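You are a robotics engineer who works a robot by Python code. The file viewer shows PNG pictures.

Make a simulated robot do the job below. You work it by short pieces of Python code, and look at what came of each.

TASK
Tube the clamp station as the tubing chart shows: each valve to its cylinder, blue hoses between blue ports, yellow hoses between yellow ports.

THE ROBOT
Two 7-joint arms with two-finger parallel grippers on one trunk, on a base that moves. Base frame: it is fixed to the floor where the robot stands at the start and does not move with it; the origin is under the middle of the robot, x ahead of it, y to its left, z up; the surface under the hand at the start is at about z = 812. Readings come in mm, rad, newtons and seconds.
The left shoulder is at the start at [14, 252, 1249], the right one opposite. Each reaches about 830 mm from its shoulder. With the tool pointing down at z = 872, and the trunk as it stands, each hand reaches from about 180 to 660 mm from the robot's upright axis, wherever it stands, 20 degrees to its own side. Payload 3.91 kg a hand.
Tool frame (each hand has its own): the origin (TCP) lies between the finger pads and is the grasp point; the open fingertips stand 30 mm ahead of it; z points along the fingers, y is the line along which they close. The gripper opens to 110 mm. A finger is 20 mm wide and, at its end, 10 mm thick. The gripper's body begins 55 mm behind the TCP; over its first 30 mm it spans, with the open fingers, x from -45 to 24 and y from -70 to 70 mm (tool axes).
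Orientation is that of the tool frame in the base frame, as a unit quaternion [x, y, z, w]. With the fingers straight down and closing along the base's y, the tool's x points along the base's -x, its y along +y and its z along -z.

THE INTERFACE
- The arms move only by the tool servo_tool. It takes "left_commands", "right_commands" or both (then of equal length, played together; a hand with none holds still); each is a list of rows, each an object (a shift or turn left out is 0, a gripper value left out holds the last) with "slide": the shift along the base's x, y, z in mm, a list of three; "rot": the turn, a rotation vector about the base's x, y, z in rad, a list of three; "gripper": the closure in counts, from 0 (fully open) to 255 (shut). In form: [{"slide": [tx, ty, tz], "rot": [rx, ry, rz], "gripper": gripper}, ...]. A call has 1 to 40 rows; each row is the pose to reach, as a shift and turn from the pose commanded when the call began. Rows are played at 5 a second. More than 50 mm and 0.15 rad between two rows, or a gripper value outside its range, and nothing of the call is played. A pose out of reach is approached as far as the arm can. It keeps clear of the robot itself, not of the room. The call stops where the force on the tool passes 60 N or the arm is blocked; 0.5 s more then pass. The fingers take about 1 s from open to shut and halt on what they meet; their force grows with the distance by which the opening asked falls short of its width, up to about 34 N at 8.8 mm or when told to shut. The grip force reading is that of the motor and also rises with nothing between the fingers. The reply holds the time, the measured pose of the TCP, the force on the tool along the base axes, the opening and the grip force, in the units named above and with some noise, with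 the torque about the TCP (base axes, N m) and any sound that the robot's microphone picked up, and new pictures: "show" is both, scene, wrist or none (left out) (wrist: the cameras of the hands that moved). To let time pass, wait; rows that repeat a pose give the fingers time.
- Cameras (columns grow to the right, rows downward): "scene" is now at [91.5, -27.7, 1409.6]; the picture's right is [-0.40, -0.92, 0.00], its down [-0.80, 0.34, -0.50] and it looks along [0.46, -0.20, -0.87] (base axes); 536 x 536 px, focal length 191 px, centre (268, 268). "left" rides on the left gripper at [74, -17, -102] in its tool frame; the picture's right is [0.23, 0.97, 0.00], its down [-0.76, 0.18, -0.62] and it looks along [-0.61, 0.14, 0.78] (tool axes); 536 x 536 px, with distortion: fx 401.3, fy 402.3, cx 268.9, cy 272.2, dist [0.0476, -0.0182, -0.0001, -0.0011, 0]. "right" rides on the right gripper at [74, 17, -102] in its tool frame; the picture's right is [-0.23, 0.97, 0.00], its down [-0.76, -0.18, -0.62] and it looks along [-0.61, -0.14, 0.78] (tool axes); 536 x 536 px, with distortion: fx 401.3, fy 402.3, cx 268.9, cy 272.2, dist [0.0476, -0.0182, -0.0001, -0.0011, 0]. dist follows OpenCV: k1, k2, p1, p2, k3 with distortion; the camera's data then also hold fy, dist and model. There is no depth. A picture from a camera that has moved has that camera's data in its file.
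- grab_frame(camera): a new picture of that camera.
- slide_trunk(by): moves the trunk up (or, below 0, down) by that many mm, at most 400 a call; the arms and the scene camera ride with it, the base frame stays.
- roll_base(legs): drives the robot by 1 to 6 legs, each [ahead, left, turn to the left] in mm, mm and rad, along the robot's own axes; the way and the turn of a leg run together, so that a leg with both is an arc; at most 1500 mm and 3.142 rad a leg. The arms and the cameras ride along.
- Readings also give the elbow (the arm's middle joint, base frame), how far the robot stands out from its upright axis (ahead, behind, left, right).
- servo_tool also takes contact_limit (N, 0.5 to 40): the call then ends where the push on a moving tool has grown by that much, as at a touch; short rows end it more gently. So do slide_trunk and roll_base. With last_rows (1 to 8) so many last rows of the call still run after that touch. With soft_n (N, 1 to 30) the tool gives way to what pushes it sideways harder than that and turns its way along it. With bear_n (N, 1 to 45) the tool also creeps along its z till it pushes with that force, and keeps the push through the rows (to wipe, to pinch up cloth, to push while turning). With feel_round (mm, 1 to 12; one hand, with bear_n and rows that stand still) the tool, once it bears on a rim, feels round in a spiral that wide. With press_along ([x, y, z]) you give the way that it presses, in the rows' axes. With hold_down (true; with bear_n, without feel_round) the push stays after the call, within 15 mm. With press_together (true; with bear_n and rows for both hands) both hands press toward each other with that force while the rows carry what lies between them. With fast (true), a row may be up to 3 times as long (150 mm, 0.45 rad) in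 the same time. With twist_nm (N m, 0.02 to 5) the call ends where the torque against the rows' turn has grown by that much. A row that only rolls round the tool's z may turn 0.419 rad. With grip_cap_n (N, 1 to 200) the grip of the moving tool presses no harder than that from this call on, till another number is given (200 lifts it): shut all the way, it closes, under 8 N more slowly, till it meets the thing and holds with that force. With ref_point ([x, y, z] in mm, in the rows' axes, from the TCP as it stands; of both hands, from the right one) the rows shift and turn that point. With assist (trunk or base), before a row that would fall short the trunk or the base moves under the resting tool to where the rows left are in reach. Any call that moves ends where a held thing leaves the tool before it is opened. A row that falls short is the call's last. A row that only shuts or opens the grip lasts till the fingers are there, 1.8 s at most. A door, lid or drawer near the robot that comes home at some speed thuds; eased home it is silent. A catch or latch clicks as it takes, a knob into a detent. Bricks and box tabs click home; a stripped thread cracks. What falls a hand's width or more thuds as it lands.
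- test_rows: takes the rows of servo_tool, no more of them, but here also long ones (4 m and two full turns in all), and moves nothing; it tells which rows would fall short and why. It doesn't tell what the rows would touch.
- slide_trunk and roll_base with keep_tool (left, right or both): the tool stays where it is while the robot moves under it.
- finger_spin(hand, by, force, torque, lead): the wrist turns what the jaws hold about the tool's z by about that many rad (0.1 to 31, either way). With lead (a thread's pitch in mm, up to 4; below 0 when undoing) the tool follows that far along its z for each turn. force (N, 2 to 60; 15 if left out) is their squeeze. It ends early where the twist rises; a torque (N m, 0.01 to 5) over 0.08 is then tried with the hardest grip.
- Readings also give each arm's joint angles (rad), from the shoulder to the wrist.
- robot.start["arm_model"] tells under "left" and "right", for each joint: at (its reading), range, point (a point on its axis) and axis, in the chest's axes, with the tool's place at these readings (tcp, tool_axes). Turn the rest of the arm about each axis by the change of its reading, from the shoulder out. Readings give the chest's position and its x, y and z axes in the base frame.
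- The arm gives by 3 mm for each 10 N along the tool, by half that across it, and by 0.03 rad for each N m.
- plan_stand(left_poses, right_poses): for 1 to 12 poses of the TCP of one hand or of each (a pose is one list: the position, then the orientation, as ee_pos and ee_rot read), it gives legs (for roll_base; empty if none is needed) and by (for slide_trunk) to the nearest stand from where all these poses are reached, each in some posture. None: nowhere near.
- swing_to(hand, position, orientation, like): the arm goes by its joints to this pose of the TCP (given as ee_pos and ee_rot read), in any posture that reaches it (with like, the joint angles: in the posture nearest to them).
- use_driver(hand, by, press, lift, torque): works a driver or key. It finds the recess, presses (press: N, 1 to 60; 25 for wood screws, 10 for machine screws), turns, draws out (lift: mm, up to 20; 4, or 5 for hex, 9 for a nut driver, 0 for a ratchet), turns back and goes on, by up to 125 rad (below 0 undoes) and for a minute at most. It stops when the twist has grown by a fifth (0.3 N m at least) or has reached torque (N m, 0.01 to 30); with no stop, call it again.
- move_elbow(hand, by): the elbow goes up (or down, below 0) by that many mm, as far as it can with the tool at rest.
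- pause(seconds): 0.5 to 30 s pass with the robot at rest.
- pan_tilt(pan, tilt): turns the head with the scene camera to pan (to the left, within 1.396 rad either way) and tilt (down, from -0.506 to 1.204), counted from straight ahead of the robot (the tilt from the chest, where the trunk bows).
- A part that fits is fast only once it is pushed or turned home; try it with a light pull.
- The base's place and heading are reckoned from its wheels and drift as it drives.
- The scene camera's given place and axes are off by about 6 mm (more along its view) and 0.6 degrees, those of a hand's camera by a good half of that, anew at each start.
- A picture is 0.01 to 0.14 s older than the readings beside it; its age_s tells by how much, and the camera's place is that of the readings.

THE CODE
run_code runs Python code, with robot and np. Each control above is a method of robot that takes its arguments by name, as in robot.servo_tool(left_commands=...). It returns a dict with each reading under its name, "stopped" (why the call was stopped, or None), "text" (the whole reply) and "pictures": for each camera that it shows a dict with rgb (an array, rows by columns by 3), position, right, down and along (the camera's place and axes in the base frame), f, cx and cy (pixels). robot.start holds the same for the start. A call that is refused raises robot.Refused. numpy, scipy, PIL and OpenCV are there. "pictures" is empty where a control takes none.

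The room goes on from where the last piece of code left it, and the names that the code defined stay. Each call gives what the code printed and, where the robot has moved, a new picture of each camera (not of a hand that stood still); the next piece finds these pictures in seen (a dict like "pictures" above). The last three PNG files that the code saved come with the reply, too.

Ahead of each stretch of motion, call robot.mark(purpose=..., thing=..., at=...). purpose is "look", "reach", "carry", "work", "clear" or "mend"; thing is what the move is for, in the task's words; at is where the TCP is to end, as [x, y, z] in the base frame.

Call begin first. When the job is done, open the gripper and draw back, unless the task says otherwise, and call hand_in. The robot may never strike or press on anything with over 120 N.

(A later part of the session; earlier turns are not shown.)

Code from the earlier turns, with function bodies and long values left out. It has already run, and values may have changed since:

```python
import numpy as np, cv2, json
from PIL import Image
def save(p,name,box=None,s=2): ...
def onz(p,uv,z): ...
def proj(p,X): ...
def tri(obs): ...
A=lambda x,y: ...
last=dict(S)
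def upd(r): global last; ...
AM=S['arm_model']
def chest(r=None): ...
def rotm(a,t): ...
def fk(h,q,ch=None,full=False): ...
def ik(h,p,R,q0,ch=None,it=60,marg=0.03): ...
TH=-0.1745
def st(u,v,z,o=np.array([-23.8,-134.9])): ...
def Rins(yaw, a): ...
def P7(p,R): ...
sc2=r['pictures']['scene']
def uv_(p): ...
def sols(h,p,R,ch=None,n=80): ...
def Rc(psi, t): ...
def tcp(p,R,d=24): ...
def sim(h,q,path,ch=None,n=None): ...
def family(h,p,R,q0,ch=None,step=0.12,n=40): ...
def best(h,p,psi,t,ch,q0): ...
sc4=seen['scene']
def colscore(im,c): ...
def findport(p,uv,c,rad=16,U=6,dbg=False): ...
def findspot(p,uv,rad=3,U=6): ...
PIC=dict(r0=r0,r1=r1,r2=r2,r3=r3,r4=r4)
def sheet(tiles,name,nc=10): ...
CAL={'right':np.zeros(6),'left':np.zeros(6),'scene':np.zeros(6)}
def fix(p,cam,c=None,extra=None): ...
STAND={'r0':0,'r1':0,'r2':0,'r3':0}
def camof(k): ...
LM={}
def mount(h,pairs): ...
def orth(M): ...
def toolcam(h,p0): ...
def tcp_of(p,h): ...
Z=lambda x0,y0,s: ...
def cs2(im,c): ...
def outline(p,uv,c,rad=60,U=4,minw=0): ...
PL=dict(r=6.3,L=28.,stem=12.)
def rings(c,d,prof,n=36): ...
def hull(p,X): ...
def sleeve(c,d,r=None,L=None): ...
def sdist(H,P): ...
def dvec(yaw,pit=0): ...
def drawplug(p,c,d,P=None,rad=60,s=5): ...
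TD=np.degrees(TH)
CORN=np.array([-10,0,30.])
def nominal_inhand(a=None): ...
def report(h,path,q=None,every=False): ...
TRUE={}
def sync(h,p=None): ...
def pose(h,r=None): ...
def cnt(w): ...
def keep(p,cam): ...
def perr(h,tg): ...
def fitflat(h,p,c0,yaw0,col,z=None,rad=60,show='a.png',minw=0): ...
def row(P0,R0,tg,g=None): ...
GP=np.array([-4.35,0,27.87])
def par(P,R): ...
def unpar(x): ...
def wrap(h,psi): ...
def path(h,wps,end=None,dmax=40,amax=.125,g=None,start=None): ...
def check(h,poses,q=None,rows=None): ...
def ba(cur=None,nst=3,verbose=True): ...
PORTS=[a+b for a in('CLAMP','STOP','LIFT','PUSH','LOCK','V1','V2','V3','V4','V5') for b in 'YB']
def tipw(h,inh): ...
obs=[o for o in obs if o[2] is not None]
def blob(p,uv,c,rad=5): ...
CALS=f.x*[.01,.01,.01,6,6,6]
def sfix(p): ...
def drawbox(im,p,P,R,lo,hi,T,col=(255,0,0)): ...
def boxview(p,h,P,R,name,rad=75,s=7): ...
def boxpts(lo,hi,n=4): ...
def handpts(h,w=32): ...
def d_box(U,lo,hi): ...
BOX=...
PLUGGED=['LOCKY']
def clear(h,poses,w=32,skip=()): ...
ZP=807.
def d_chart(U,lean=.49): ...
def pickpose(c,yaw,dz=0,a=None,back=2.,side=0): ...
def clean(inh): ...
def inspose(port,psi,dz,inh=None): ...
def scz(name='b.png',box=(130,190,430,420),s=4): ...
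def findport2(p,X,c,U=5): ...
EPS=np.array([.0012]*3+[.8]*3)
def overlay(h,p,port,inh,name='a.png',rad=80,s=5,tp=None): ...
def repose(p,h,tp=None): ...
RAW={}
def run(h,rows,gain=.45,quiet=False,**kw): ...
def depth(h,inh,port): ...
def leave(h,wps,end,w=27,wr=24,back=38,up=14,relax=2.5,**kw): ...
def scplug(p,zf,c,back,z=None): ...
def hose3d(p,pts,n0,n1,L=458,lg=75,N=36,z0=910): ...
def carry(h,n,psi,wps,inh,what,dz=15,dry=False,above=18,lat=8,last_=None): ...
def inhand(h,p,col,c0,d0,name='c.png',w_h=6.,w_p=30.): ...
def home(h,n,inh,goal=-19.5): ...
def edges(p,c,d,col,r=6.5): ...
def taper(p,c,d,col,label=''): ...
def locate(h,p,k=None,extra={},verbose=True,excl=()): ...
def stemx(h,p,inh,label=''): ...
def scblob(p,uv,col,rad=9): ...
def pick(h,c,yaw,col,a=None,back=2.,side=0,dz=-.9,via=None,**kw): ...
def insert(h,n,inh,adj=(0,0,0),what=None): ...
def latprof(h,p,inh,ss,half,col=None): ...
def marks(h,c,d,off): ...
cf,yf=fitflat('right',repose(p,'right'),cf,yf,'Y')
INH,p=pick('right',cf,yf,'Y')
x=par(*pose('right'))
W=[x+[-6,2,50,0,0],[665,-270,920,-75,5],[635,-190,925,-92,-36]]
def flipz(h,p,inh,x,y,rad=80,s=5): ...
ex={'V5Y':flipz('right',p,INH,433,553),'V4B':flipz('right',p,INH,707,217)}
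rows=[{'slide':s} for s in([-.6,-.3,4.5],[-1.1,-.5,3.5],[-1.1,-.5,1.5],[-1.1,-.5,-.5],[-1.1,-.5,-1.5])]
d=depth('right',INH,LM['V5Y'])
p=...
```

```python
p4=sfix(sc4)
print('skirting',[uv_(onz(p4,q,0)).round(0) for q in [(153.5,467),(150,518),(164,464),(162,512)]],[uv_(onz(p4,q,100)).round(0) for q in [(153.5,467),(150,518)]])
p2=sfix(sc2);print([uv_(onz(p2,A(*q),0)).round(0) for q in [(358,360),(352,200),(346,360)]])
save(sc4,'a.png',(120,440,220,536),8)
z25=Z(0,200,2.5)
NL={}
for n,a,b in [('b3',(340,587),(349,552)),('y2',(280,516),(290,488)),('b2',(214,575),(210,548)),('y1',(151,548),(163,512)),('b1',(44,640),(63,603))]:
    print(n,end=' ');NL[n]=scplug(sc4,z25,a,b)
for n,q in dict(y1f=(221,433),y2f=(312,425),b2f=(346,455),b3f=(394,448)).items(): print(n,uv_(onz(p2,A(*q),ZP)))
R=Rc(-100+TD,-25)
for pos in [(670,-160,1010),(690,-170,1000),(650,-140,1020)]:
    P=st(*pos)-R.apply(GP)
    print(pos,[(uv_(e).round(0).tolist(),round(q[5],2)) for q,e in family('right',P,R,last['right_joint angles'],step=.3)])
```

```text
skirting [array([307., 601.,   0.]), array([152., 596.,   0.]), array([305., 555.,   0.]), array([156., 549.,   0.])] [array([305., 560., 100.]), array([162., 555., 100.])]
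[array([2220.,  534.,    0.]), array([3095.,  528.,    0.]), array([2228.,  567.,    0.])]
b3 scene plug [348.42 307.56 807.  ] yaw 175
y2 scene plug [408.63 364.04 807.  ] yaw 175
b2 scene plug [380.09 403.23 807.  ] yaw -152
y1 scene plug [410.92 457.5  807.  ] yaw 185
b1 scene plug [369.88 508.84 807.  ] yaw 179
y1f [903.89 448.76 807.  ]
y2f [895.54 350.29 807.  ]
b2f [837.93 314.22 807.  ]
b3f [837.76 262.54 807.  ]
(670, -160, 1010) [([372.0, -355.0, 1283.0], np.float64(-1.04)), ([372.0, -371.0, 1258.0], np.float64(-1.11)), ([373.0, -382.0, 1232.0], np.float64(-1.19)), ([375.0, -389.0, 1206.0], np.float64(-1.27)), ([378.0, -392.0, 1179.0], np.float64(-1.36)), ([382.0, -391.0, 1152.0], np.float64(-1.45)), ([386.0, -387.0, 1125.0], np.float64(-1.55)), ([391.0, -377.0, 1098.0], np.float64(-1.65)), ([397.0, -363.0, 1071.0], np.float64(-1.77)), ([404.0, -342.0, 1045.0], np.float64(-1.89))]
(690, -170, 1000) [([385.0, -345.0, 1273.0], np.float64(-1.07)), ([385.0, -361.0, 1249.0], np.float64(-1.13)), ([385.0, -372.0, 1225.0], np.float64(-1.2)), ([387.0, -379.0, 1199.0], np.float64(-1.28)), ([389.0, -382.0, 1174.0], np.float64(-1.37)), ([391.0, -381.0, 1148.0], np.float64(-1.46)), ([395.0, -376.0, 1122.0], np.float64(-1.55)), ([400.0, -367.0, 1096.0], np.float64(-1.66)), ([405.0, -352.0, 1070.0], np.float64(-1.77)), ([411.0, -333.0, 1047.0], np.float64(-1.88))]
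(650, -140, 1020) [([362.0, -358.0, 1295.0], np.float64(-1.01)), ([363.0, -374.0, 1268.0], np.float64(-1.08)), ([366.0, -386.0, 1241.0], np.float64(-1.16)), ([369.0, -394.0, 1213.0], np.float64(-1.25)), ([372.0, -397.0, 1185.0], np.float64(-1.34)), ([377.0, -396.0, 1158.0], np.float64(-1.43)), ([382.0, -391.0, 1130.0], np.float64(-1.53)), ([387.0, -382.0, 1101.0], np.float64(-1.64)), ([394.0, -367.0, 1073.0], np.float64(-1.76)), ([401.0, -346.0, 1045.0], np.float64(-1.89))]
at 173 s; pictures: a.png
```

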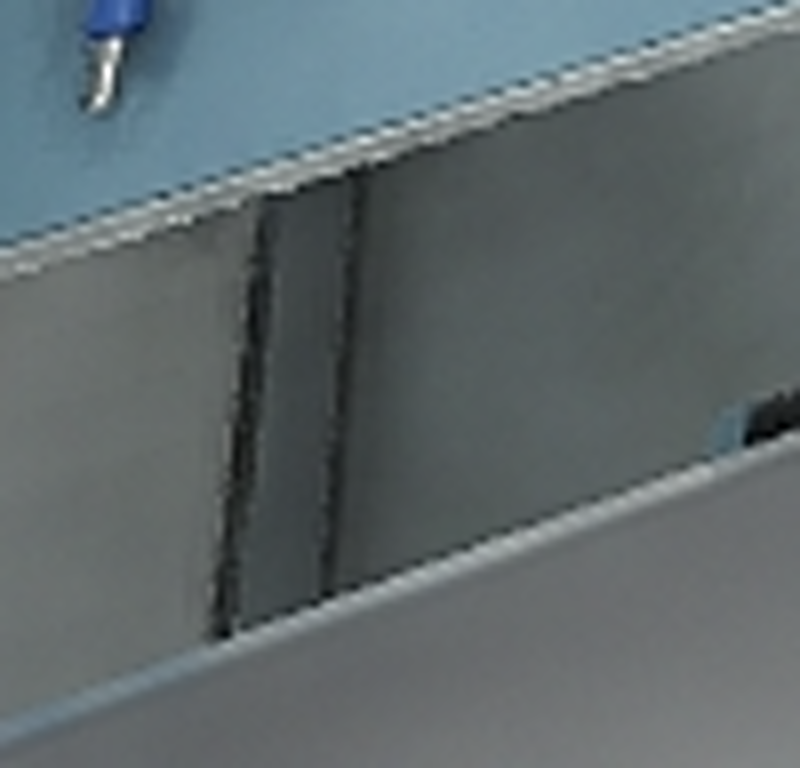

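```python
import inspect
print(BOX.keys(),GP,CORN)
print({k:last[k] for k in last if 'elbow' in k or 'chest' in k or 'stands' in k or 'joint' in k})
print(par(*pose('right')), par(*pose('left')))
def chs(dv,du=0):
    cp,cR=chest();return cp+(st(du,dv,0)-st(0,0,0)),cR
def trace(h,ps,q,ch):
    lo,hi=np.array(AM[h]['range']).T;E=[];er=[];Q=[]
    for P,R in ps:
        q,ep,e=ik(h,P,R,q,ch,it=30,marg=0);E.append(uv_(fk(h,q,ch,True)[2][3]));er.append(ep);Q.append(q)
    Q=np.array(Q);mg=np.minimum(Q-lo,hi-Q).min(0)
    return q,np.array(E),max(er),(mg.argmin()+1,round(mg.min(),2))
qr=np.array(last['right_joint angles'])
for end in [(680,-160,1010,-100,-25),(680,-100,1060,-100,0),(680,-100,1060,-140,0),(680,-100,1060,-180,0),(660,-80,1080,-180,-20),(680,-100,1060,-60,0),(680,-100,1060,-100,20),(660,-80,1060,-140,-30),(660,-80,1080,-180,-40)]:
    rows,ps=leave('right',[],unpar(np.array(end,float)),back=55,up=65,wr=21)
    q,E,er,mg=trace('right',ps,qr,chest())
    F=family('right',*ps[-1],q);ev=[uv_(f[1]) for f in F]
    print(end,'elb',E[-1].round(0),'widest %.0f'%E[:,1].min(),'err %.1f'%er,mg,'fam best',max(ev,key=lambda e:e[1]).round(0))
```

```text
dict_keys(['plate', 'valves', 'solen', 'silenc', 'supply', 'table', 'cyl0', 'cyl1', 'cyl2', 'cyl3', 'cyl4']) [-4.35  0.   27.87] [-10.   0.  30.]
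{'left_joint angles': [1.569, 0.365, -0.838, 1.449, 1.019, -2.011, 0.794], 'left_elbow': [480.0, 225.0, 1014.6], 'right_joint angles': [1.874, 0.901, -1.618, 1.602, 2.044, -0.951, -1.004], 'right_elbow': [267.3, -596.3, 1102.7], 'stands out': [628.0, 289.0, 430.0, 563.0], 'chest position': [113.2, -65.9, 1149.4], 'chest axes': [[0.8811, -0.1558, -0.4464], [0.1743, 0.9847, 0.0002], [0.4396, -0.078, 0.8948]], "right joints allow a turn about the tool's z of": [4.538, -2.094]}
[627.2  -85.56 884.83 265.09 -40.07] [656.49 256.85 914.97 179.99  -0.17]
(680, -160, 1010, -100, -25) elb [ 385. -385. 1176.] widest -429 err 0.0 (np.int64(6), np.float64(0.63)) fam best [ 413. -327. 1041.]
(680, -100, 1060, -100, 0) elb [ 434. -287. 1238.] widest -429 err 0.0 (np.int64(6), np.float64(0.33)) fam best [ 403. -229. 1336.]
(680, -100, 1060, -140, 0) elb [ 432. -288. 1245.] widest -429 err 0.0 (np.int64(6), np.float64(0.36)) fam best [ 403. -234. 1334.]
(680, -100, 1060, -180, 0) elb [ 431. -286. 1248.] widest -432 err 0.0 (np.int64(6), np.float64(0.37)) fam best [ 402. -230. 1337.]
(660, -80, 1080, -180, -20) elb [ 402. -331. 1260.] widest -435 err 0.0 (np.int64(1), np.float64(0.49)) fam best [ 361. -281. 1361.]
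(680, -100, 1060, -60, 0) elb [ 437. -285. 1230.] widest -429 err 0.1 (np.int64(6), np.float64(0.3)) fam best [ 407. -233. 1329.]
(680, -100, 1060, -100, 20) elb [ 451. -222. 1249.] widest -429 err 0.0 (np.int64(6), np.float64(0.14)) fam best [ 423. -172. 1319.]
(660, -80, 1060, -140, -30) elb [ 375. -387. 1216.] widest -432 err 0.0 (np.int64(1), np.float64(0.61)) fam best [ 422. -288. 1014.]
(660, -80, 1080, -180, -40) elb [ 389. -361. 1238.] widest -443 err 0.0 (np.int64(4), np.float64(0.47)) fam best [ 429. -301. 1047.]
at 173 s; pictures: none, as the robot has not moved
```

```python
print({k:(uv_(v[0]).round(0),round(np.degrees(v[1])-TD)) for k,v in NL.items()})
ql=np.array(last['left_joint angles'])
def seg(h,a,wps,b): return path(h,wps,end=b,start=a)[1]
plan=[('b3','STOPB','V4B',115,0),('b2','CLAMPB','V2B',100,0),('y2','CLAMPY','V2Y',100,0),('y1','LIFTY','V1Y',100,0),('b1','LIFTB','V1B',100,-14)]
for dv in(-180,-210,-240):
    print('--- dv',dv)
    q=ql.copy();cur=pose('left')
    for s in np.linspace(0,dv,8): q,_,_=ik('left',*cur,q,chs(s),it=30,marg=0)
    ch=chs(dv)
    for nm,c1,c2,ps2,dy in plan:
        c,yaw=NL[nm];tg=pickpose(c,yaw+np.radians(dy));x=par(*tg)
        ps=seg('left',cur,[x+[0,0,60,0,0]],tg);q,E,er,mg=trace('left',ps,q,ch);a='pick elb %s wid %.0f err %.0f %s'%(E[-1].round(0),E[:,1].max(),er,mg)
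        t2=inspose(LM[c1],95,-11);ps=seg('left',tg,[x+[0,0,100,0,-20],par(*t2)+[0,0,50,0,0]],t2);q,E,er,mg=trace('left',ps,q,ch);a+=' | ins wid %.0f err %.0f %s'%(E[:,1].max(),er,mg)
        tf=pickpose(st(760,300,ZP),TH+np.radians(30));ps=seg('left',t2,[par(*t2)+[0,50,60,0,0],par(*tf)+[0,0,60,0,0]],tf);q,E,er,mg=trace('left',ps,q,ch);a+=' | far wid %.0f err %.0f %s'%(E[:,1].max(),er,mg)
        t3=inspose(LM[c2],ps2,-11);ps=seg('left',tf,[par(*tf)+[0,0,100,0,-20],par(*t3)+[0,0,50,0,0]],t3);q,E,er,mg=trace('left',ps,q,ch);a+=' | val wid %.0f err %.0f %s'%(E[:,1].max(),er,mg)
        cur=unpar(par(*t3)+[0,50,70,0,0]);q,_,_=ik('left',*cur,q,ch,it=40,marg=0)
        print(nm,a.replace('np.int64','').replace('np.float64',''))
sc=scz('b.png',(40,130,400,430),3)
```

```text
{'b3': (array([348., 308., 807.]), 175), 'y2': (array([409., 364., 807.]), 175), 'b2': (array([380., 403., 807.]), -152), 'y1': (array([411., 457., 807.]), 185), 'b1': (array([370., 509., 807.]), 179)}
--- dv -180
b3 pick elb [ 288.  458. 1083.] wid 467 err 0 ((6), (0.0)) | ins wid 495 err 7 ((4), (0.0)) | far wid 483 err 0 ((4), (0.38)) | val wid 388 err 0 ((6), (0.41))
b2 pick elb [ 258.  475. 1104.] wid 484 err 0 ((6), (0.03)) | ins wid 498 err 0 ((4), (0.12)) | far wid 493 err 0 ((3), (0.49)) | val wid 379 err 0 ((6), (0.48))
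y2 pick elb [ 341.  431. 1138.] wid 447 err 0 ((6), (0.11)) | ins wid 497 err 0 ((4), (0.11)) | far wid 497 err 0 ((3), (0.07)) | val wid 370 err 0 ((3), (0.05))
y1 pick elb [ 337.  434. 1144.] wid 453 err 0 ((3), (0.0)) | ins wid 497 err 9 ((1), (0.0)) | far wid 458 err 0 ((3), (0.0)) | val wid 390 err 0 ((3), (0.0))
b1 pick elb [ 294.  461. 1151.] wid 479 err 0 ((3), (0.0)) | ins wid 497 err 0 ((1), (0.0)) | far wid 445 err 0 ((3), (0.03)) | val wid 369 err 0 ((3), (0.01))
--- dv -210
b3 pick elb [ 280.  434. 1097.] wid 443 err 0 ((6), (0.0)) | ins wid 468 err 0 ((4), (0.01)) | far wid 458 err 0 ((4), (0.41)) | val wid 365 err 0 ((6), (0.47))
b2 pick elb [ 273.  440. 1124.] wid 453 err 0 ((6), (0.06)) | ins wid 467 err 0 ((6), (0.14)) | far wid 464 err 0 ((3), (0.1)) | val wid 336 err 0 ((3), (0.07))
y2 pick elb [ 350.  394. 1159.] wid 410 err 0 ((3), (0.0)) | ins wid 467 err 0 ((1), (0.0)) | far wid 467 err 0 ((3), (0.0)) | val wid 353 err 0 ((3), (0.0))
y1 pick elb [ 338.  404. 1136.] wid 427 err 0 ((3), (0.0)) | ins wid 467 err 2 ((1), (0.0)) | far wid 444 err 0 ((3), (0.0)) | val wid 373 err 0 ((3), (0.0))
b1 pick elb [ 293.  431. 1147.] wid 452 err 0 ((3), (0.0)) | ins wid 467 err 0 ((3), (0.0)) | far wid 428 err 0 ((3), (0.01)) | val wid 351 err 0 ((3), (0.0))
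--- dv -240
b3 pick elb [ 274.  409. 1109.] wid 417 err 0 ((6), (0.0)) | ins wid 438 err 0 ((4), (0.06)) | far wid 431 err 0 ((4), (0.45)) | val wid 339 err 0 ((3), (0.46))
b2 pick elb [ 293.  401. 1138.] wid 418 err 0 ((3), (0.03)) | ins wid 437 err 0 ((1), (0.0)) | far wid 435 err 0 ((3), (0.0)) | val wid 316 err 0 ((3), (0.0))
y2 pick elb [ 342.  370. 1155.] wid 386 err 0 ((3), (0.0)) | ins wid 437 err 0 ((1), (0.0)) | far wid 437 err 0 ((3), (0.0)) | val wid 338 err 0 ((3), (0.0))
y1 pick elb [ 342.  370. 1125.] wid 401 err 0 ((3), (0.0)) | ins wid 437 err 0 ((1), (0.0)) | far wid 425 err 0 ((3), (0.0)) | val wid 355 err 0 ((3), (0.0))
b1 pick elb [ 296.  400. 1141.] wid 424 err 0 ((3), (0.0)) | ins wid 437 err 0 ((1), (0.0)) | far wid 408 err 0 ((3), (0.0)) | val wid 333 err 0 ((3), (0.0))
at 173 s; pictures: b.png
```

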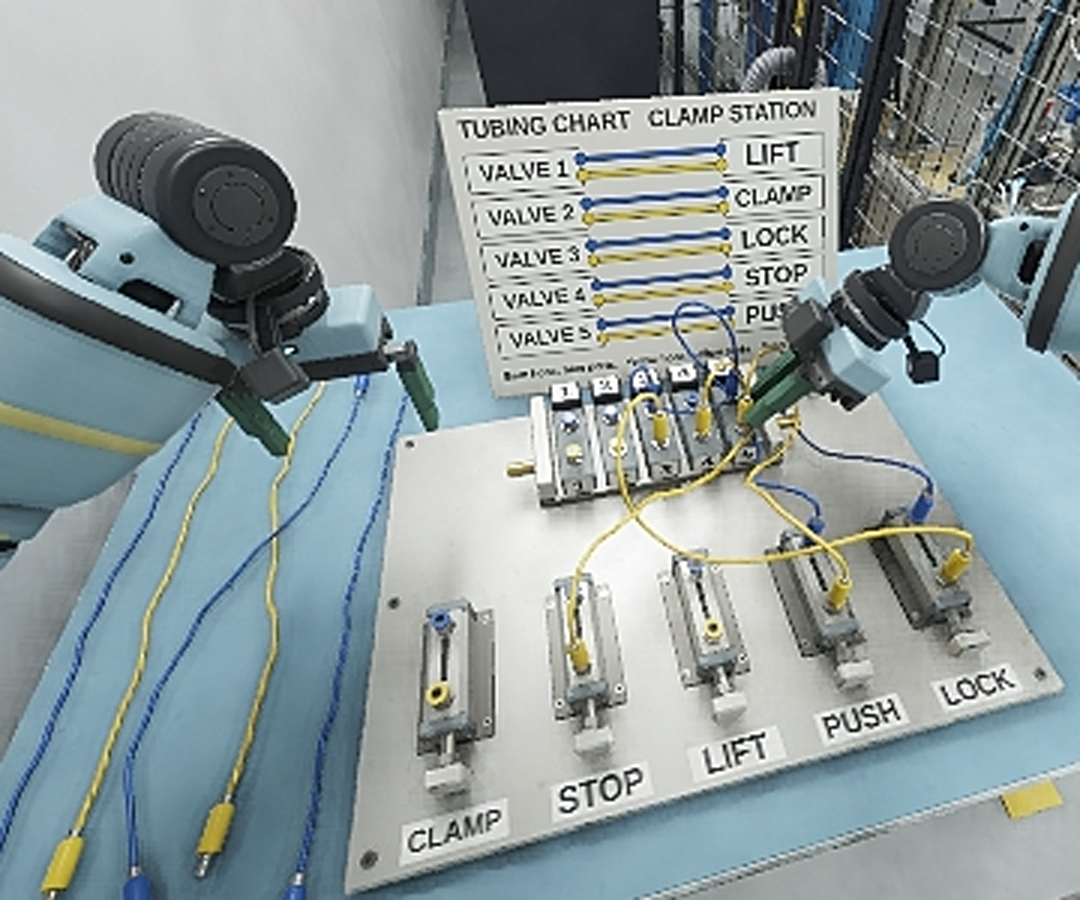

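```python
sc=scz('b.png',(0,0,536,536),2)
print(robot.start.get('stands out'))
lo,hi=np.array(AM['left']['range']).T;print(lo,hi)
for du in(0,-20,-40):
  for dv in(-200,-225):
    ch=chs(dv,du);q=ql.copy();cur=pose('left')
    for s in np.linspace(0,1,8): q,_,_=ik('left',*cur,q,chs(s*dv,s*du),it=30,marg=0)
    c,yaw=NL['b3'];tg=pickpose(c,yaw);x=par(*tg)
    q,E,er,mg=trace('left',seg('left',cur,[x+[0,0,60,0,0]],tg),q,ch)
    F=family('left',*tg,q,ch)
    best=max(F,key=lambda f:np.minimum(f[0]-lo,hi-f[0]).min()) if F else None
    print(du,dv,q.round(2),E[-1].round(0),'| best',best and (best[0].round(2),uv_(best[1]).round(0)))
```

```text
[627.0, 280.0, 377.0, 497.0]
[-1.15 -0.4  -2.57  0.03 -2.86 -2.01 -3.  ] [2.97 2.57 2.57 2.51 2.86 2.01 3.  ]
0 -200 [ 1.75  1.2  -1.82  1.81  1.8  -1.86  0.55] [ 283.  443. 1093.] | best (array([ 2.1 ,  1.13, -2.26,  1.81,  1.9 , -1.7 ,  0.51]), array([ 306.,  434., 1132.]))
0 -225 [ 1.84  1.22 -1.92  1.77  1.79 -1.84  0.47] [ 277.  422. 1103.] | best (array([ 2.11,  1.16, -2.28,  1.77,  1.88, -1.72,  0.44]), array([ 295.,  415., 1133.]))
-20 -200 [ 1.8   1.14 -1.85  1.74  1.82 -1.86  0.52] [ 278.  435. 1094.] | best (array([ 2.06,  1.09, -2.21,  1.74,  1.92, -1.73,  0.48]), array([ 298.,  427., 1127.]))
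-20 -225 [ 1.86  1.17 -1.94  1.7   1.81 -1.85  0.44] [ 273.  414. 1104.] | best (array([ 2.12,  1.1 , -2.3 ,  1.7 ,  1.91, -1.72,  0.4 ]), array([ 293.,  405., 1136.]))
-40 -200 [ 1.83  1.09 -1.88  1.66  1.84 -1.87  0.49] [ 274.  426. 1095.] | best (array([ 2.08,  1.03, -2.24,  1.66,  1.95, -1.72,  0.44]), array([ 294.,  416., 1131.]))
-40 -225 [ 1.88  1.12 -1.96  1.62  1.83 -1.86  0.41] [ 269.  405. 1104.] | best (array([ 2.07,  1.07, -2.23,  1.62,  1.91, -1.75,  0.38]), array([ 284.,  398., 1129.]))
at 173 s; pictures: b.png
```

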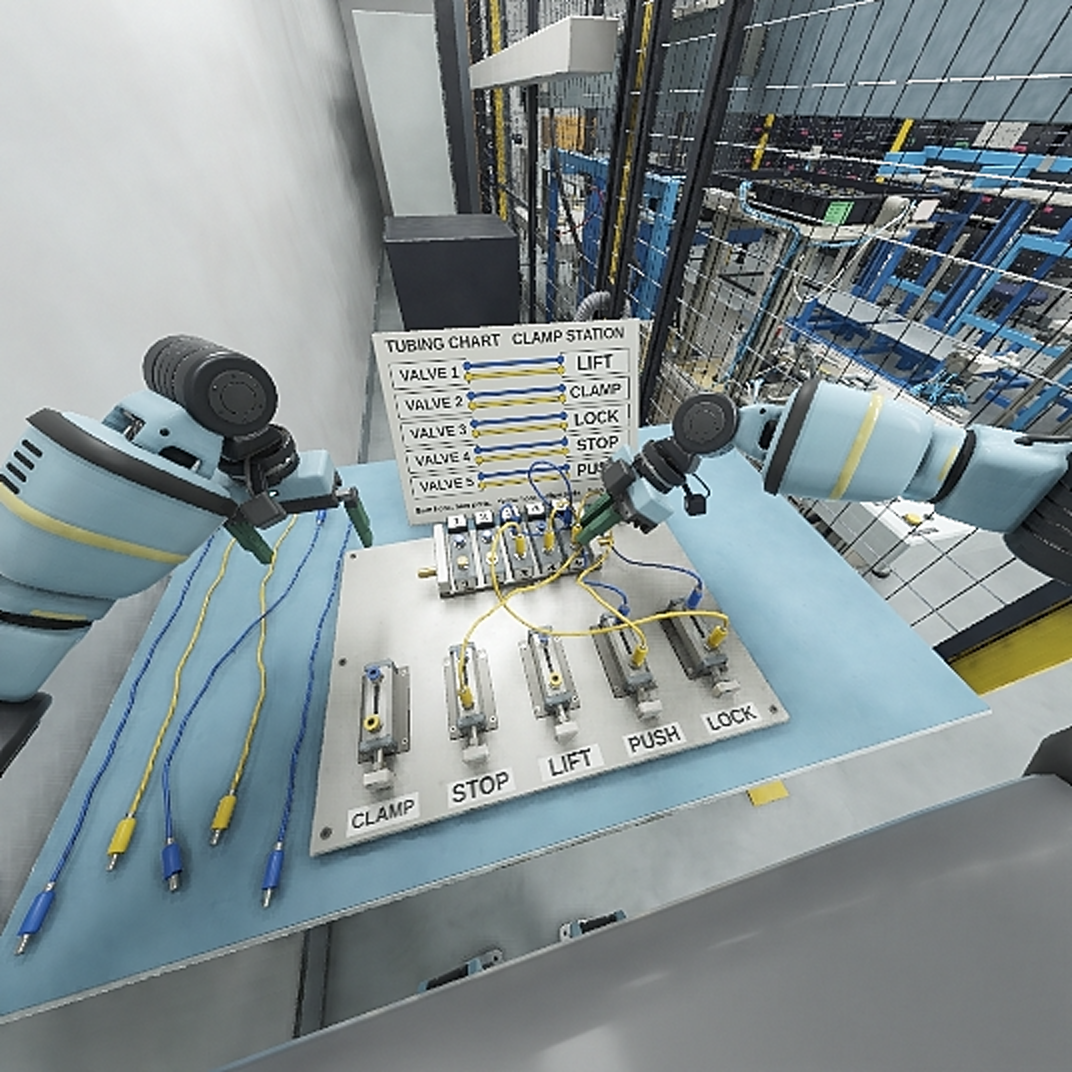

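```python
h='right'
end=unpar(np.array([655,-105,1055,-100,14.]))
rows,ps=leave(h,[[632,-165,1005,-97,-25]],end,back=55,up=65,wr=21,relax=3.2)
for i,r_ in enumerate(rows):
    if i>=len(rows)-5: r_['gripper']=0
check(h,ps,rows=rows);clear(h,ps[1:],27)
print(len(rows),[par(*p).round(0).tolist() for p in ps])
```

```text
check n 12 q [ 2.4   0.41 -1.79  1.29  1.78 -1.81 -0.57] elb widest [ 337. -430. 1130.] minz 1107 marg j6 0.19 err 0.0 wrist umax 663 dq 0.12 every row is in reach
clear {'fing-V5Y': 32, 'fing-V5B': 36, 'fing-valves': 55, 'fing-silenc': 67, 'fing-V4Y': 69, 'fing-solen': 75}
14 [[625.0, -100.0, 896.0, 265.0, -40.0], [623.0, -124.0, 923.0, 265.0, -40.0], [623.0, -144.0, 953.0, 265.0, -40.0], [626.0, -158.0, 981.0, 264.0, -34.0], [630.0, -164.0, 999.0, 263.0, -27.0], [634.0, -165.0, 1013.0, 263.0, -21.0], [638.0, -162.0, 1026.0, 262.0, -14.0], [642.0, -157.0, 1037.0, 261.0, -8.0], [646.0, -147.0, 1045.0, 261.0, -1.0], [650.0, -133.0, 1052.0, 260.0, 5.0], [654.0, -113.0, 1055.0, 260.0, 12.0], [655.0, -105.0, 1055.0, 260.0, 14.0]]
at 173 s; pictures: scene
```

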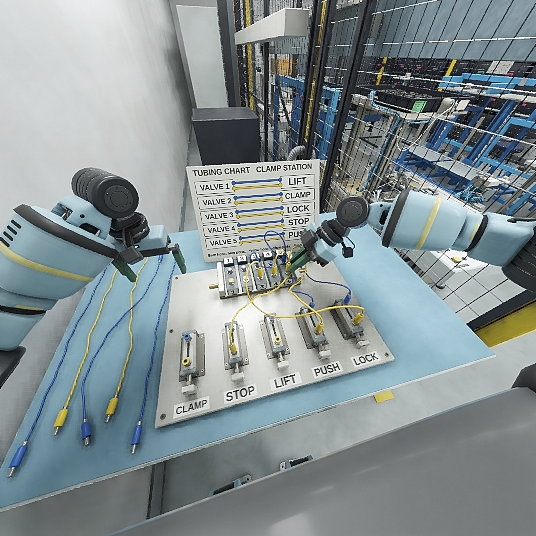

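```python
ks=[k for k in PIC if k[0]=='s'];print(ks,[ (uv_(PIC[k]['position']).round(0)) for k in ks], uv_(sc['position']))
s0=robot.start['pictures']['scene']
Image.fromarray(np.hstack([s0['rgb'][:268],sc['rgb'][:268]])).resize((1072*3//2,268*3//2)).save('a.png')
Image.fromarray(np.hstack([PIC[k]['rgb'] for k in ks[:3]])).save('b.png')
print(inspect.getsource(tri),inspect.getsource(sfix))
```

```text
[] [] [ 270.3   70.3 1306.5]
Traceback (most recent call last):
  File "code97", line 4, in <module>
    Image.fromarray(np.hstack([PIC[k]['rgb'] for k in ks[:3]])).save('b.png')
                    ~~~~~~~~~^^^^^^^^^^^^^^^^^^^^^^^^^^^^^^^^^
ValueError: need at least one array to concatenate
at 173 s; pictures: a.png
```

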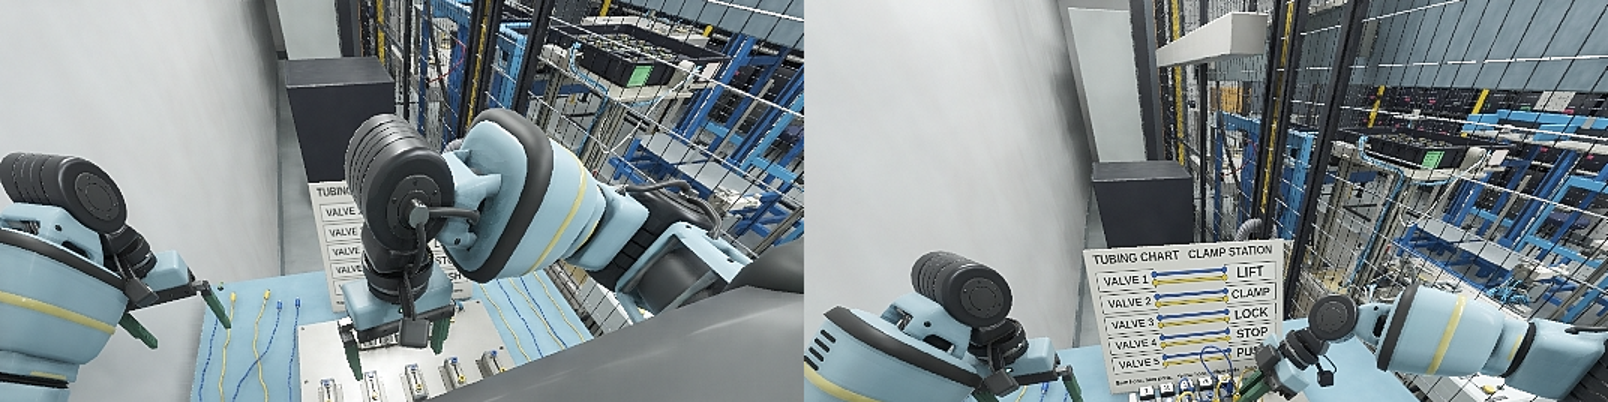

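```python
robot.mark(purpose='clear',thing='yellow hose at VALVE 5',at=end[0].tolist())
r,p=run(h,rows,contact_limit=None) if False else run(h,rows)
sc=scz()
```

```text
t 176.4 tcp [ 657.7 -103.9 1083.5] dev [ 2.  -1.7  0.4] F [-0.2, -0.2, -0.2] w 109.5 gf 0.0 q [ 2.41  0.41 -1.8   1.27  1.79 -1.81 -0.58] elb [ 437. -266. 1247.] heard None stop None
at 176 s; pictures: scene, right, b.png
```

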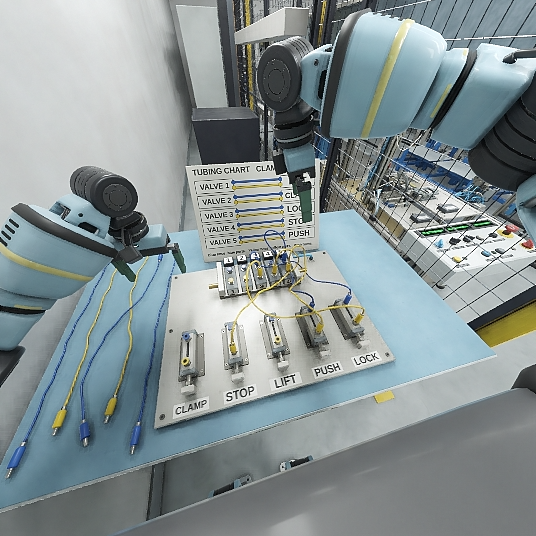

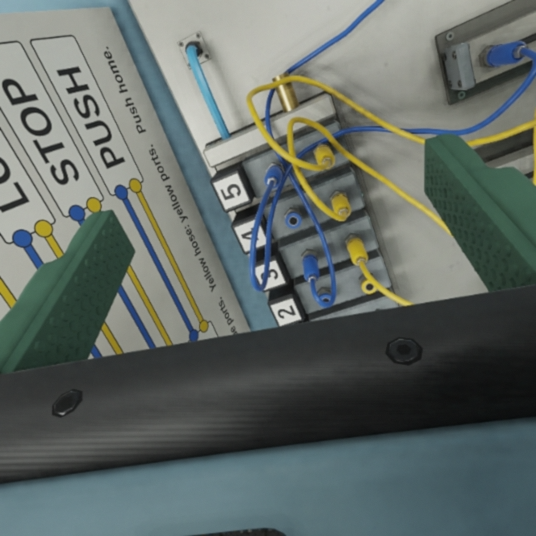

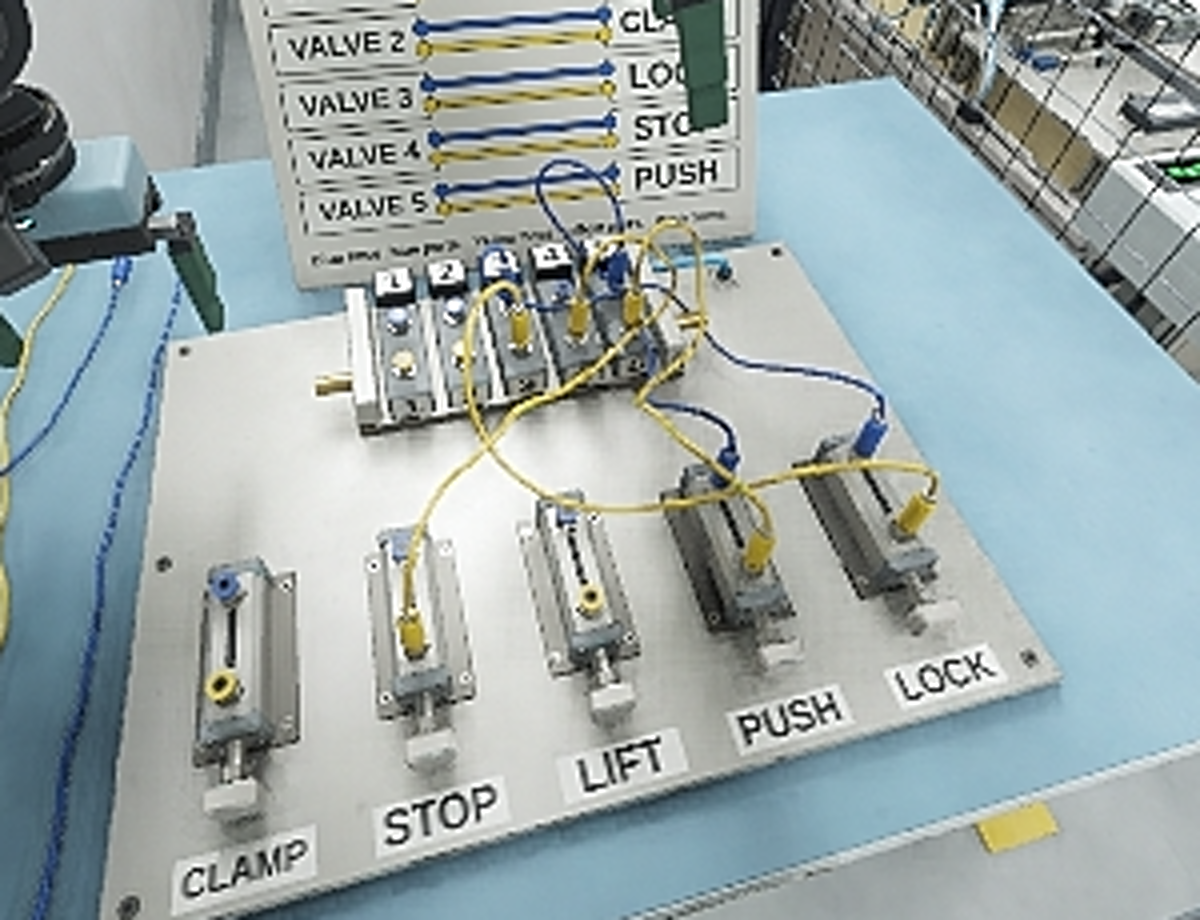

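```python
pl_before=robot.grab_frame(camera='left')['pictures']['left'];pr_before=robot.grab_frame(camera='right')['pictures']['right'];sc_before=sc
print(last['stands out'])
robot.mark(purpose='reach',thing='hoses on the left of the station',at=pose('left')[0].tolist())
r=upd(robot.roll_base(legs=[[0,-215,0]],keep_tool='left'))
print(r['text'])
r=upd(robot.pan_tilt(pan=0.45,tilt=0.85))
CUR=2
pl_after=sync('left');pr_after=sync('right')
Image.fromarray(np.hstack([pl_before['rgb'],pl_after['rgb']])).save('a.png')
print(par(*pose('left')),uv_(last['left_elbow']),uv_(last['right_elbow']))
```

```text
[653.0, 291.0, 430.0, 433.0]
t: 181.1
left_ee_pos: [663.6, -1.0, 943.1]
left_ee_rot: [0.089, 0.996, 0.001, 0.0]
left_force: [0.6, 0.5, -0.6]
left_moment: [0.01, -0.01, 0.0]
left_grip_width: 110.0
left_finger_force: 0.1
left_joint angles: [1.518, 0.761, -0.719, 1.407, 1.098, -1.946, 0.394]
left_elbow: [403.3, 134.8, 1029.2]
right_ee_pos: [567.0, -565.9, 1085.8]
right_ee_rot: [-0.568, 0.814, -0.068, -0.1]
right_force: [-0.1, -0.9, 0.7]
right_moment: [-0.01, 0.0, 0.0]
right_grip_width: 109.5
right_finger_force: 0.0
right_joint angles: [2.412, 0.408, -1.796, 1.276, 1.789, -1.812, -0.581]
right_elbow: [323.0, -690.2, 1246.0]
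trunk travel left (down, up): [-402.0, 113.0]
robot x, y, heading: [30.2, -275.5, -0.179]
stands out: [653.0, 290.0, 545.0, 433.0]
chest position: [74.9, -282.0, 1147.9]
chest axes: [[0.8797, -0.1584, -0.4484], [0.1774, 0.9841, 0.0003], [0.4413, -0.0798, 0.8938]]
head pan, tilt: [-0.25, 0.85]
[657.61 251.73 913.05 179.8   -0.07] [ 376.25  338.46 1032.9 ] [ 434.83 -482.84 1248.8 ]
at 183 s; pictures: scene, right, left, a.png
```

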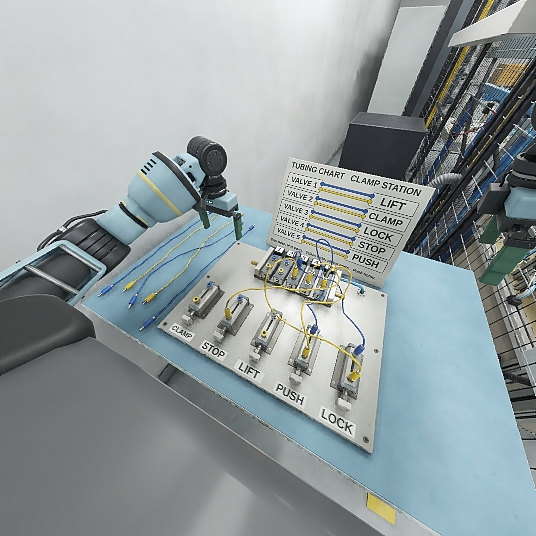

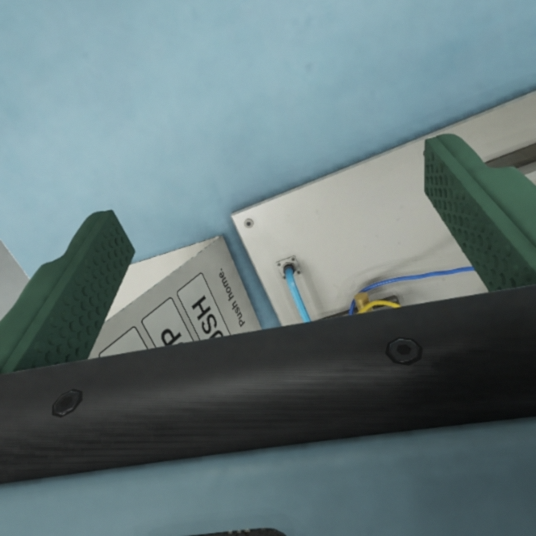

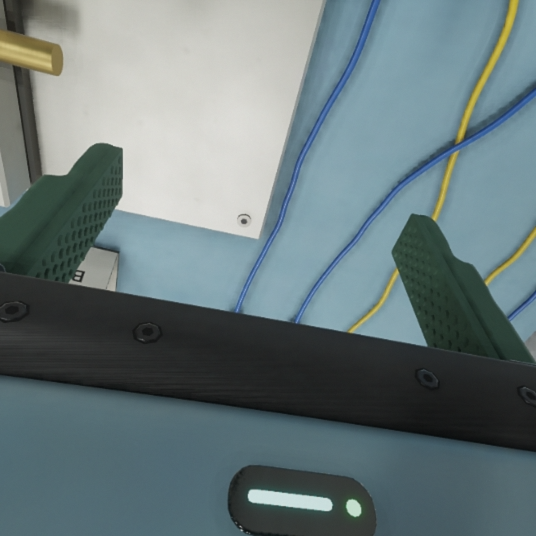

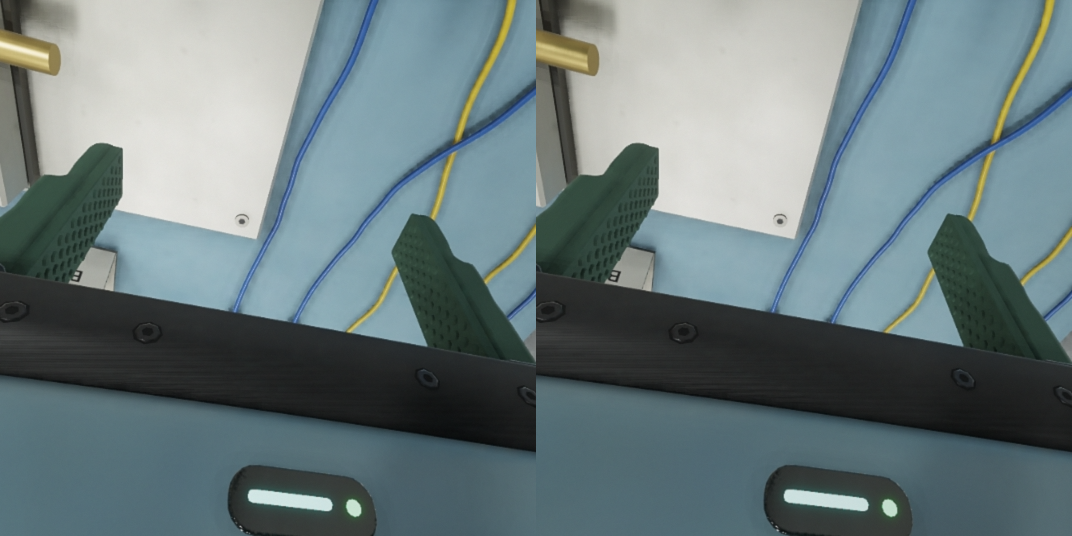

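```python
print({k:(STAND.get(k),camof(k),sum(o[0]==k for o in obs)) for k in PIC})
print({n:uv_(LM[n]).round(1).tolist() for n in LM if n[0]=='s'})
print(CAL,EPS)
sc=scz('b.png',(130,210,410,470),4)
```

```text
{'r0': (0, 'right', 11), 'r1': (0, 'right', 18), 'r2': (0, 'right', 3), 'r3': (0, 'right', 14), 'r4': (None, 'right', 8), 'r11': (1, 'right', 1), 'r12': (1, 'right', 1), 'r13': (1, 'right', 0), 'r14': (1, 'right', 10), 'r15': (1, 'right', 1), 'r16': (1, 'right', 0), 'r17': (1, 'right', 6), 'r18': (1, 'right', 6), 'r19': (1, 'right', 3), 'r20': (1, 'right', 5), 'r21': (1, 'right', 3), 'r22': (1, 'right', 4), 'r23': (1, 'right', 1), 'r24': (1, 'right', 1), 'r25': (1, 'right', 0)}
{'sLIFTfr': [505.6, -23.6, 817.5], 'sLIFTnr': [425.7, -22.9, 817.5], 'sLOCKfl': [504.3, -177.6, 817.5], 'sLOCKfr': [503.8, -223.6, 817.5], 'sLOCKnl': [424.3, -176.9, 817.4], 'sLOCKnr': [424.0, -222.9, 817.5], 'sPUSHfl': [505.2, -77.7, 817.5], 'sPUSHfr': [504.8, -123.6, 817.5], 'sPUSHnl': [425.1, -77.0, 817.5], 'sPUSHnr': [424.8, -123.0, 817.4], 'sPm': [538.7, -256.3, 813.2], 'sPn': [358.6, -255.0, 813.2]}
{'right': array([-0.  ,  0.  ,  0.01,  1.  ,  3.15,  3.78]), 'left': array([ 0.  ,  0.  , -0.01, -0.15,  3.77, -7.86]), 'scene': array([-0.,  0.,  0., -0.,  0., -0.])} [0.  0.  0.  0.8 0.8 0.8]
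at 183 s; pictures: b.png
```

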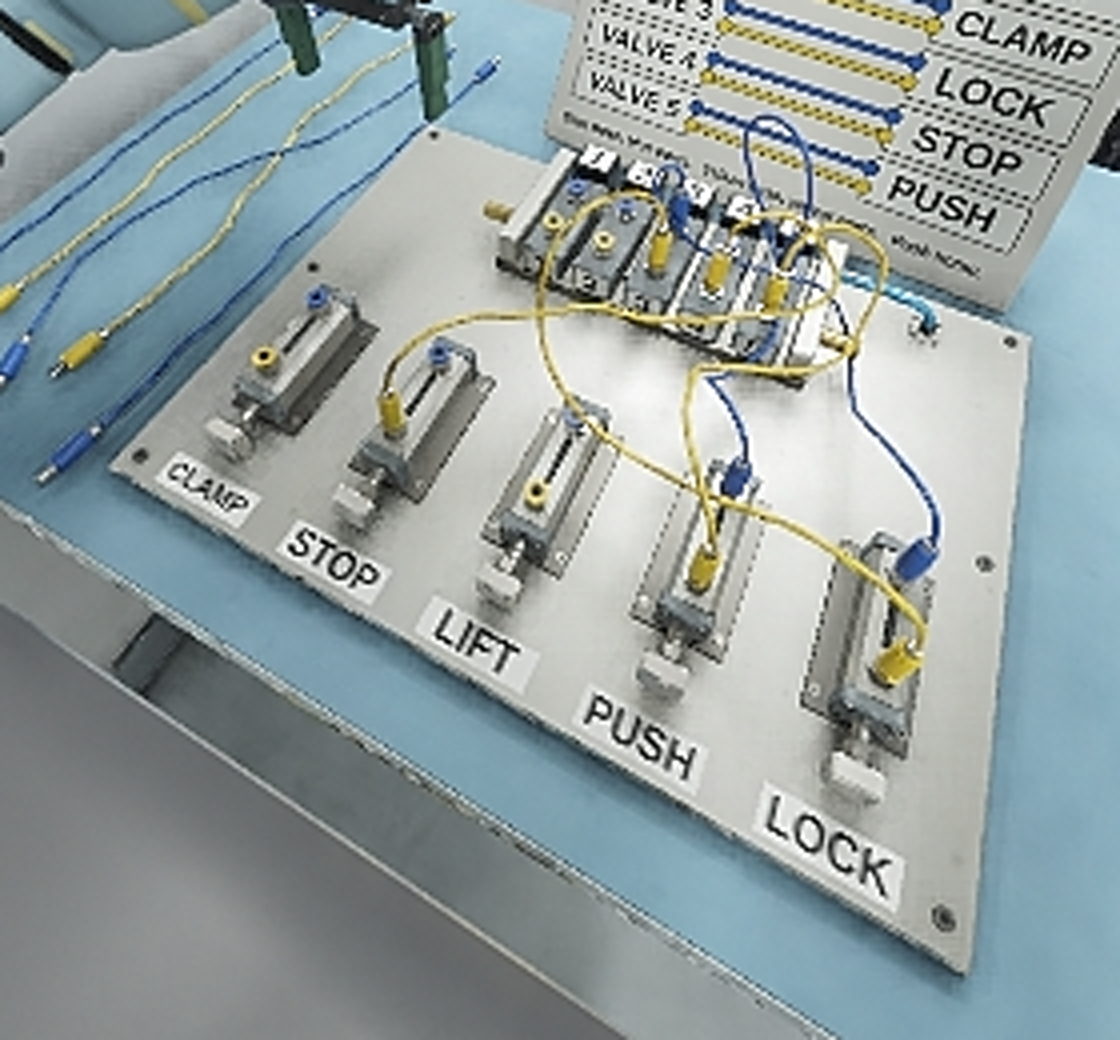

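```python
def dark(p,uv,rad=3):
    uv=np.array(uv,float)
    g=cv2.cvtColor(np.ascontiguousarray(p['rgb']),cv2.COLOR_RGB2GRAY).astype(np.float32)
    for it in range(4):
        pa=cv2.getRectSubPix(g,(2*rad+1,2*rad+1),tuple(map(float,uv)));w=np.clip(np.percentile(pa,70)-pa-8,0,None)
        yy,xx=np.mgrid[-rad:rad+1,-rad:rad+1];w=w*(xx**2+yy**2<=(rad+.3)**2)
        uv=uv+[(w*xx).sum()/w.sum(),(w*yy).sum()/w.sum()]
    return uv
Za=Z(130,210,4);Zb=Z(130,190,4)
A={'nR':(943,917),'mR':(985,564),'fR':(1010,342),'nL':(140,456),'mL':(313,267),'fL':(434,135)}
B={'nR':(1030,658),'fR':(776,252),'nL':(128,907),'mL':(163,564),'fL':(184,351)}
for n in A:
    a=onz(sfix(sc),dark(sc,Za(*A[n])),813);b=onz(sfix(sc_before),dark(sc_before,Zb(*B[n])),813) if n in B else np.zeros(3)
    print(n,uv_(a).round(1),uv_(b).round(1))
for n,px in dict(CLAMPY=(264,356),CLAMPB=(317,297),STOPB=(440,352),LIFTY=(535,492),V2Y=(603,239)).items():
    print(n,uv_(onz(sfix(sc),Za(*px),LM[n][2]))-uv_(LM[n]))
for nm,p_,px in(('lb',pl_before,(242,220)),('la',pl_after,(244,220))): print(nm,uv_(onz(fix(p_,'left'),dark(p_,px,5),813)))
print('ra',uv_(onz(fix(pr_after,'right'),dark(pr_after,(248,223),4),813)))
print(CALS)
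```

```text
nR [ 356.3 -258.1  813. ] [ 357.3 -254.9  813. ]
mR [ 537.5 -259.9  813. ] [  0. 137.   0.]
fR [ 719.6 -262.   813. ] [ 719.9 -258.7  813. ]
nL [363.8 256.4 813. ] [364.6 258.9 813. ]
mL [544.5 253.3 813. ] [545.8 256.  813. ]
fL [737.8 262.7 813. ] [729.5 253.9 813. ]
CLAMPY [1.4  0.03 0.  ]
CLAMPB [ 1.7  -1.07 -0.  ]
STOPB [ 1.75 -1.45  0.  ]
LIFTY [-0.74 -1.14  0.  ]
V2Y [ 1.65 -0.99  0.  ]
lb [721.28 250.32 813.  ]
la [722.93 249.95 813.  ]
ra [ 719.35 -260.01  813.  ]
[-0.    0.01 -0.01 -0.17 -6.6  16.91]
at 183 s; pictures: none, as the robot has not moved
```

```python
h='left'
c0,yaw0=scplug(sc,Za,(75,450),(125,400))
print(uv_(NL['b3'][0]))
c0=NL['b3'][0]+st(-1,-2,0)-st(0,0,0);yaw0=NL['b3'][1]
tg=pickpose(c0,yaw0,40);x=par(*tg);print(x)
rows,ps=path(h,[[500,270,925,178,25]],end=tg,g=cnt(27))
check(h,ps,rows=rows);clear(h,ps,60)
for i,tp in enumerate(ps):
    pf=fix(repose(pl_after,h,tp),h);vis={}
    for n in PORTS:
        if n not in PLUGGED and (LM[n]-pf['position'])@pf['along']>50:
            u=proj(pf,LM[n])
            if 5<u[0]<530 and 5<u[1]<300: vis[n]=u.round(0).tolist()
    print(i,par(*tp).round(0),vis)
```

```text
scene plug [348.57 302.89 807.  ] yaw 180
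[348.42 307.56 807.  ]
[347.42 305.56 846.4  174.94  50.  ]
check n 10 q [ 1.74  1.28 -1.68  1.86  1.81 -1.98  0.55] elb widest [ 261.  434. 1100.] minz 1032 marg j6 0.00 err 0.0 wrist umax 645 dq 0.21 every row is in reach
clear {'fing-plate': 29, 'body-CLAMPY': 41, 'body-cyl4': 43, 'fing-cyl4': 44, 'fing-CLAMPY': 50, 'motor-plate': 56}
0 [637. 253. 917. 180.   3.] {}
1 [598. 257. 922. 179.   9.] {}
2 [560. 261. 924. 179.  15.] {'CLAMPB': [152.0, 12.0]}
3 [521. 267. 925. 178.  22.] {'CLAMPB': [133.0, 118.0]}
4 [483. 273. 924. 178.  28.] {'CLAMPY': [123.0, 98.0], 'CLAMPB': [112.0, 208.0]}
5 [447. 280. 914. 177.  34.] {'CLAMPY': [94.0, 182.0], 'CLAMPB': [81.0, 291.0]}
6 [414. 287. 897. 176.  39.] {'CLAMPY': [54.0, 257.0], 'V4B': [240.0, 285.0]}
7 [384. 295. 877. 176.  44.] {'V1B': [443.0, 94.0]}
8 [357. 303. 855. 175.  48.] {}
9 [347. 306. 846. 175.  50.] {}
at 183 s; pictures: scene
```

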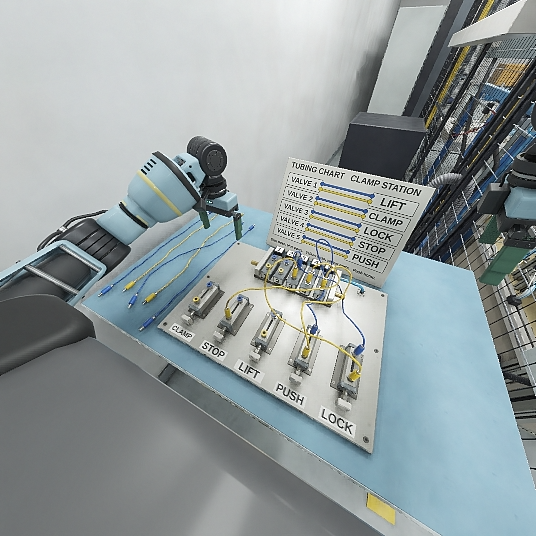

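```python
robot.mark(purpose='reach',thing='blue hose, near end',at=pickpose(c0,yaw0,0)[0].tolist())
rows,ps=path(h,[],end=unpar(np.array([483,273,920,178,27.])),g=cnt(27))
r,p1=run(h,rows);k1=keep(p1,h)
rows,ps=path(h,[],end=tg,g=cnt(27))
r,p2=run(h,rows);k2=keep(p2,h)
Image.fromarray(np.hstack([p1['rgb'],p2['rgb']])).save('b.png')
pf=fix(p1,h)
for n in('CLAMPY','CLAMPB'):
    u=findport2(pf,LM[n],n[-1]);print(n,u,proj(pf,LM[n]),u is not None and uv_(onz(pf,u,LM[n][2]))-uv_(LM[n]))
c,yaw=fitflat(h,repose(p2,h),c0,yaw0,'B')
```

```text
t 184.3 tcp [491.2 272.7 947.3] dev [-0.6  0.1  0.5] F [-0.1, 0.4, 0.1] w 27.2 gf 0.1 q [ 1.77  1.14 -1.31  1.73  1.73 -2.01  0.61] elb [ 303.  413. 1105.] heard None stop None
t 185.7 tcp [363.6 302.7 869.7] dev [-2.5 -0.8  2. ] F [0.3, -0.5, -1.0] w 27.2 gf 0.1 q [ 1.67  1.29 -1.58  1.87  1.8  -2.01  0.57] elb [ 261.  438. 1091.] heard None stop None
CLAMPY [113.75  90.19] [121.27  94.25] [-1.07 -3.56  0.  ]
CLAMPB [102.61 203.16] [110.05 206.31] [-0.93 -3.69  0.  ]
plug [347.03 300.17 807.  ] yaw 175.0 res 0.17 n 131
at 186 s; pictures: scene, left, b.png, a.png
```

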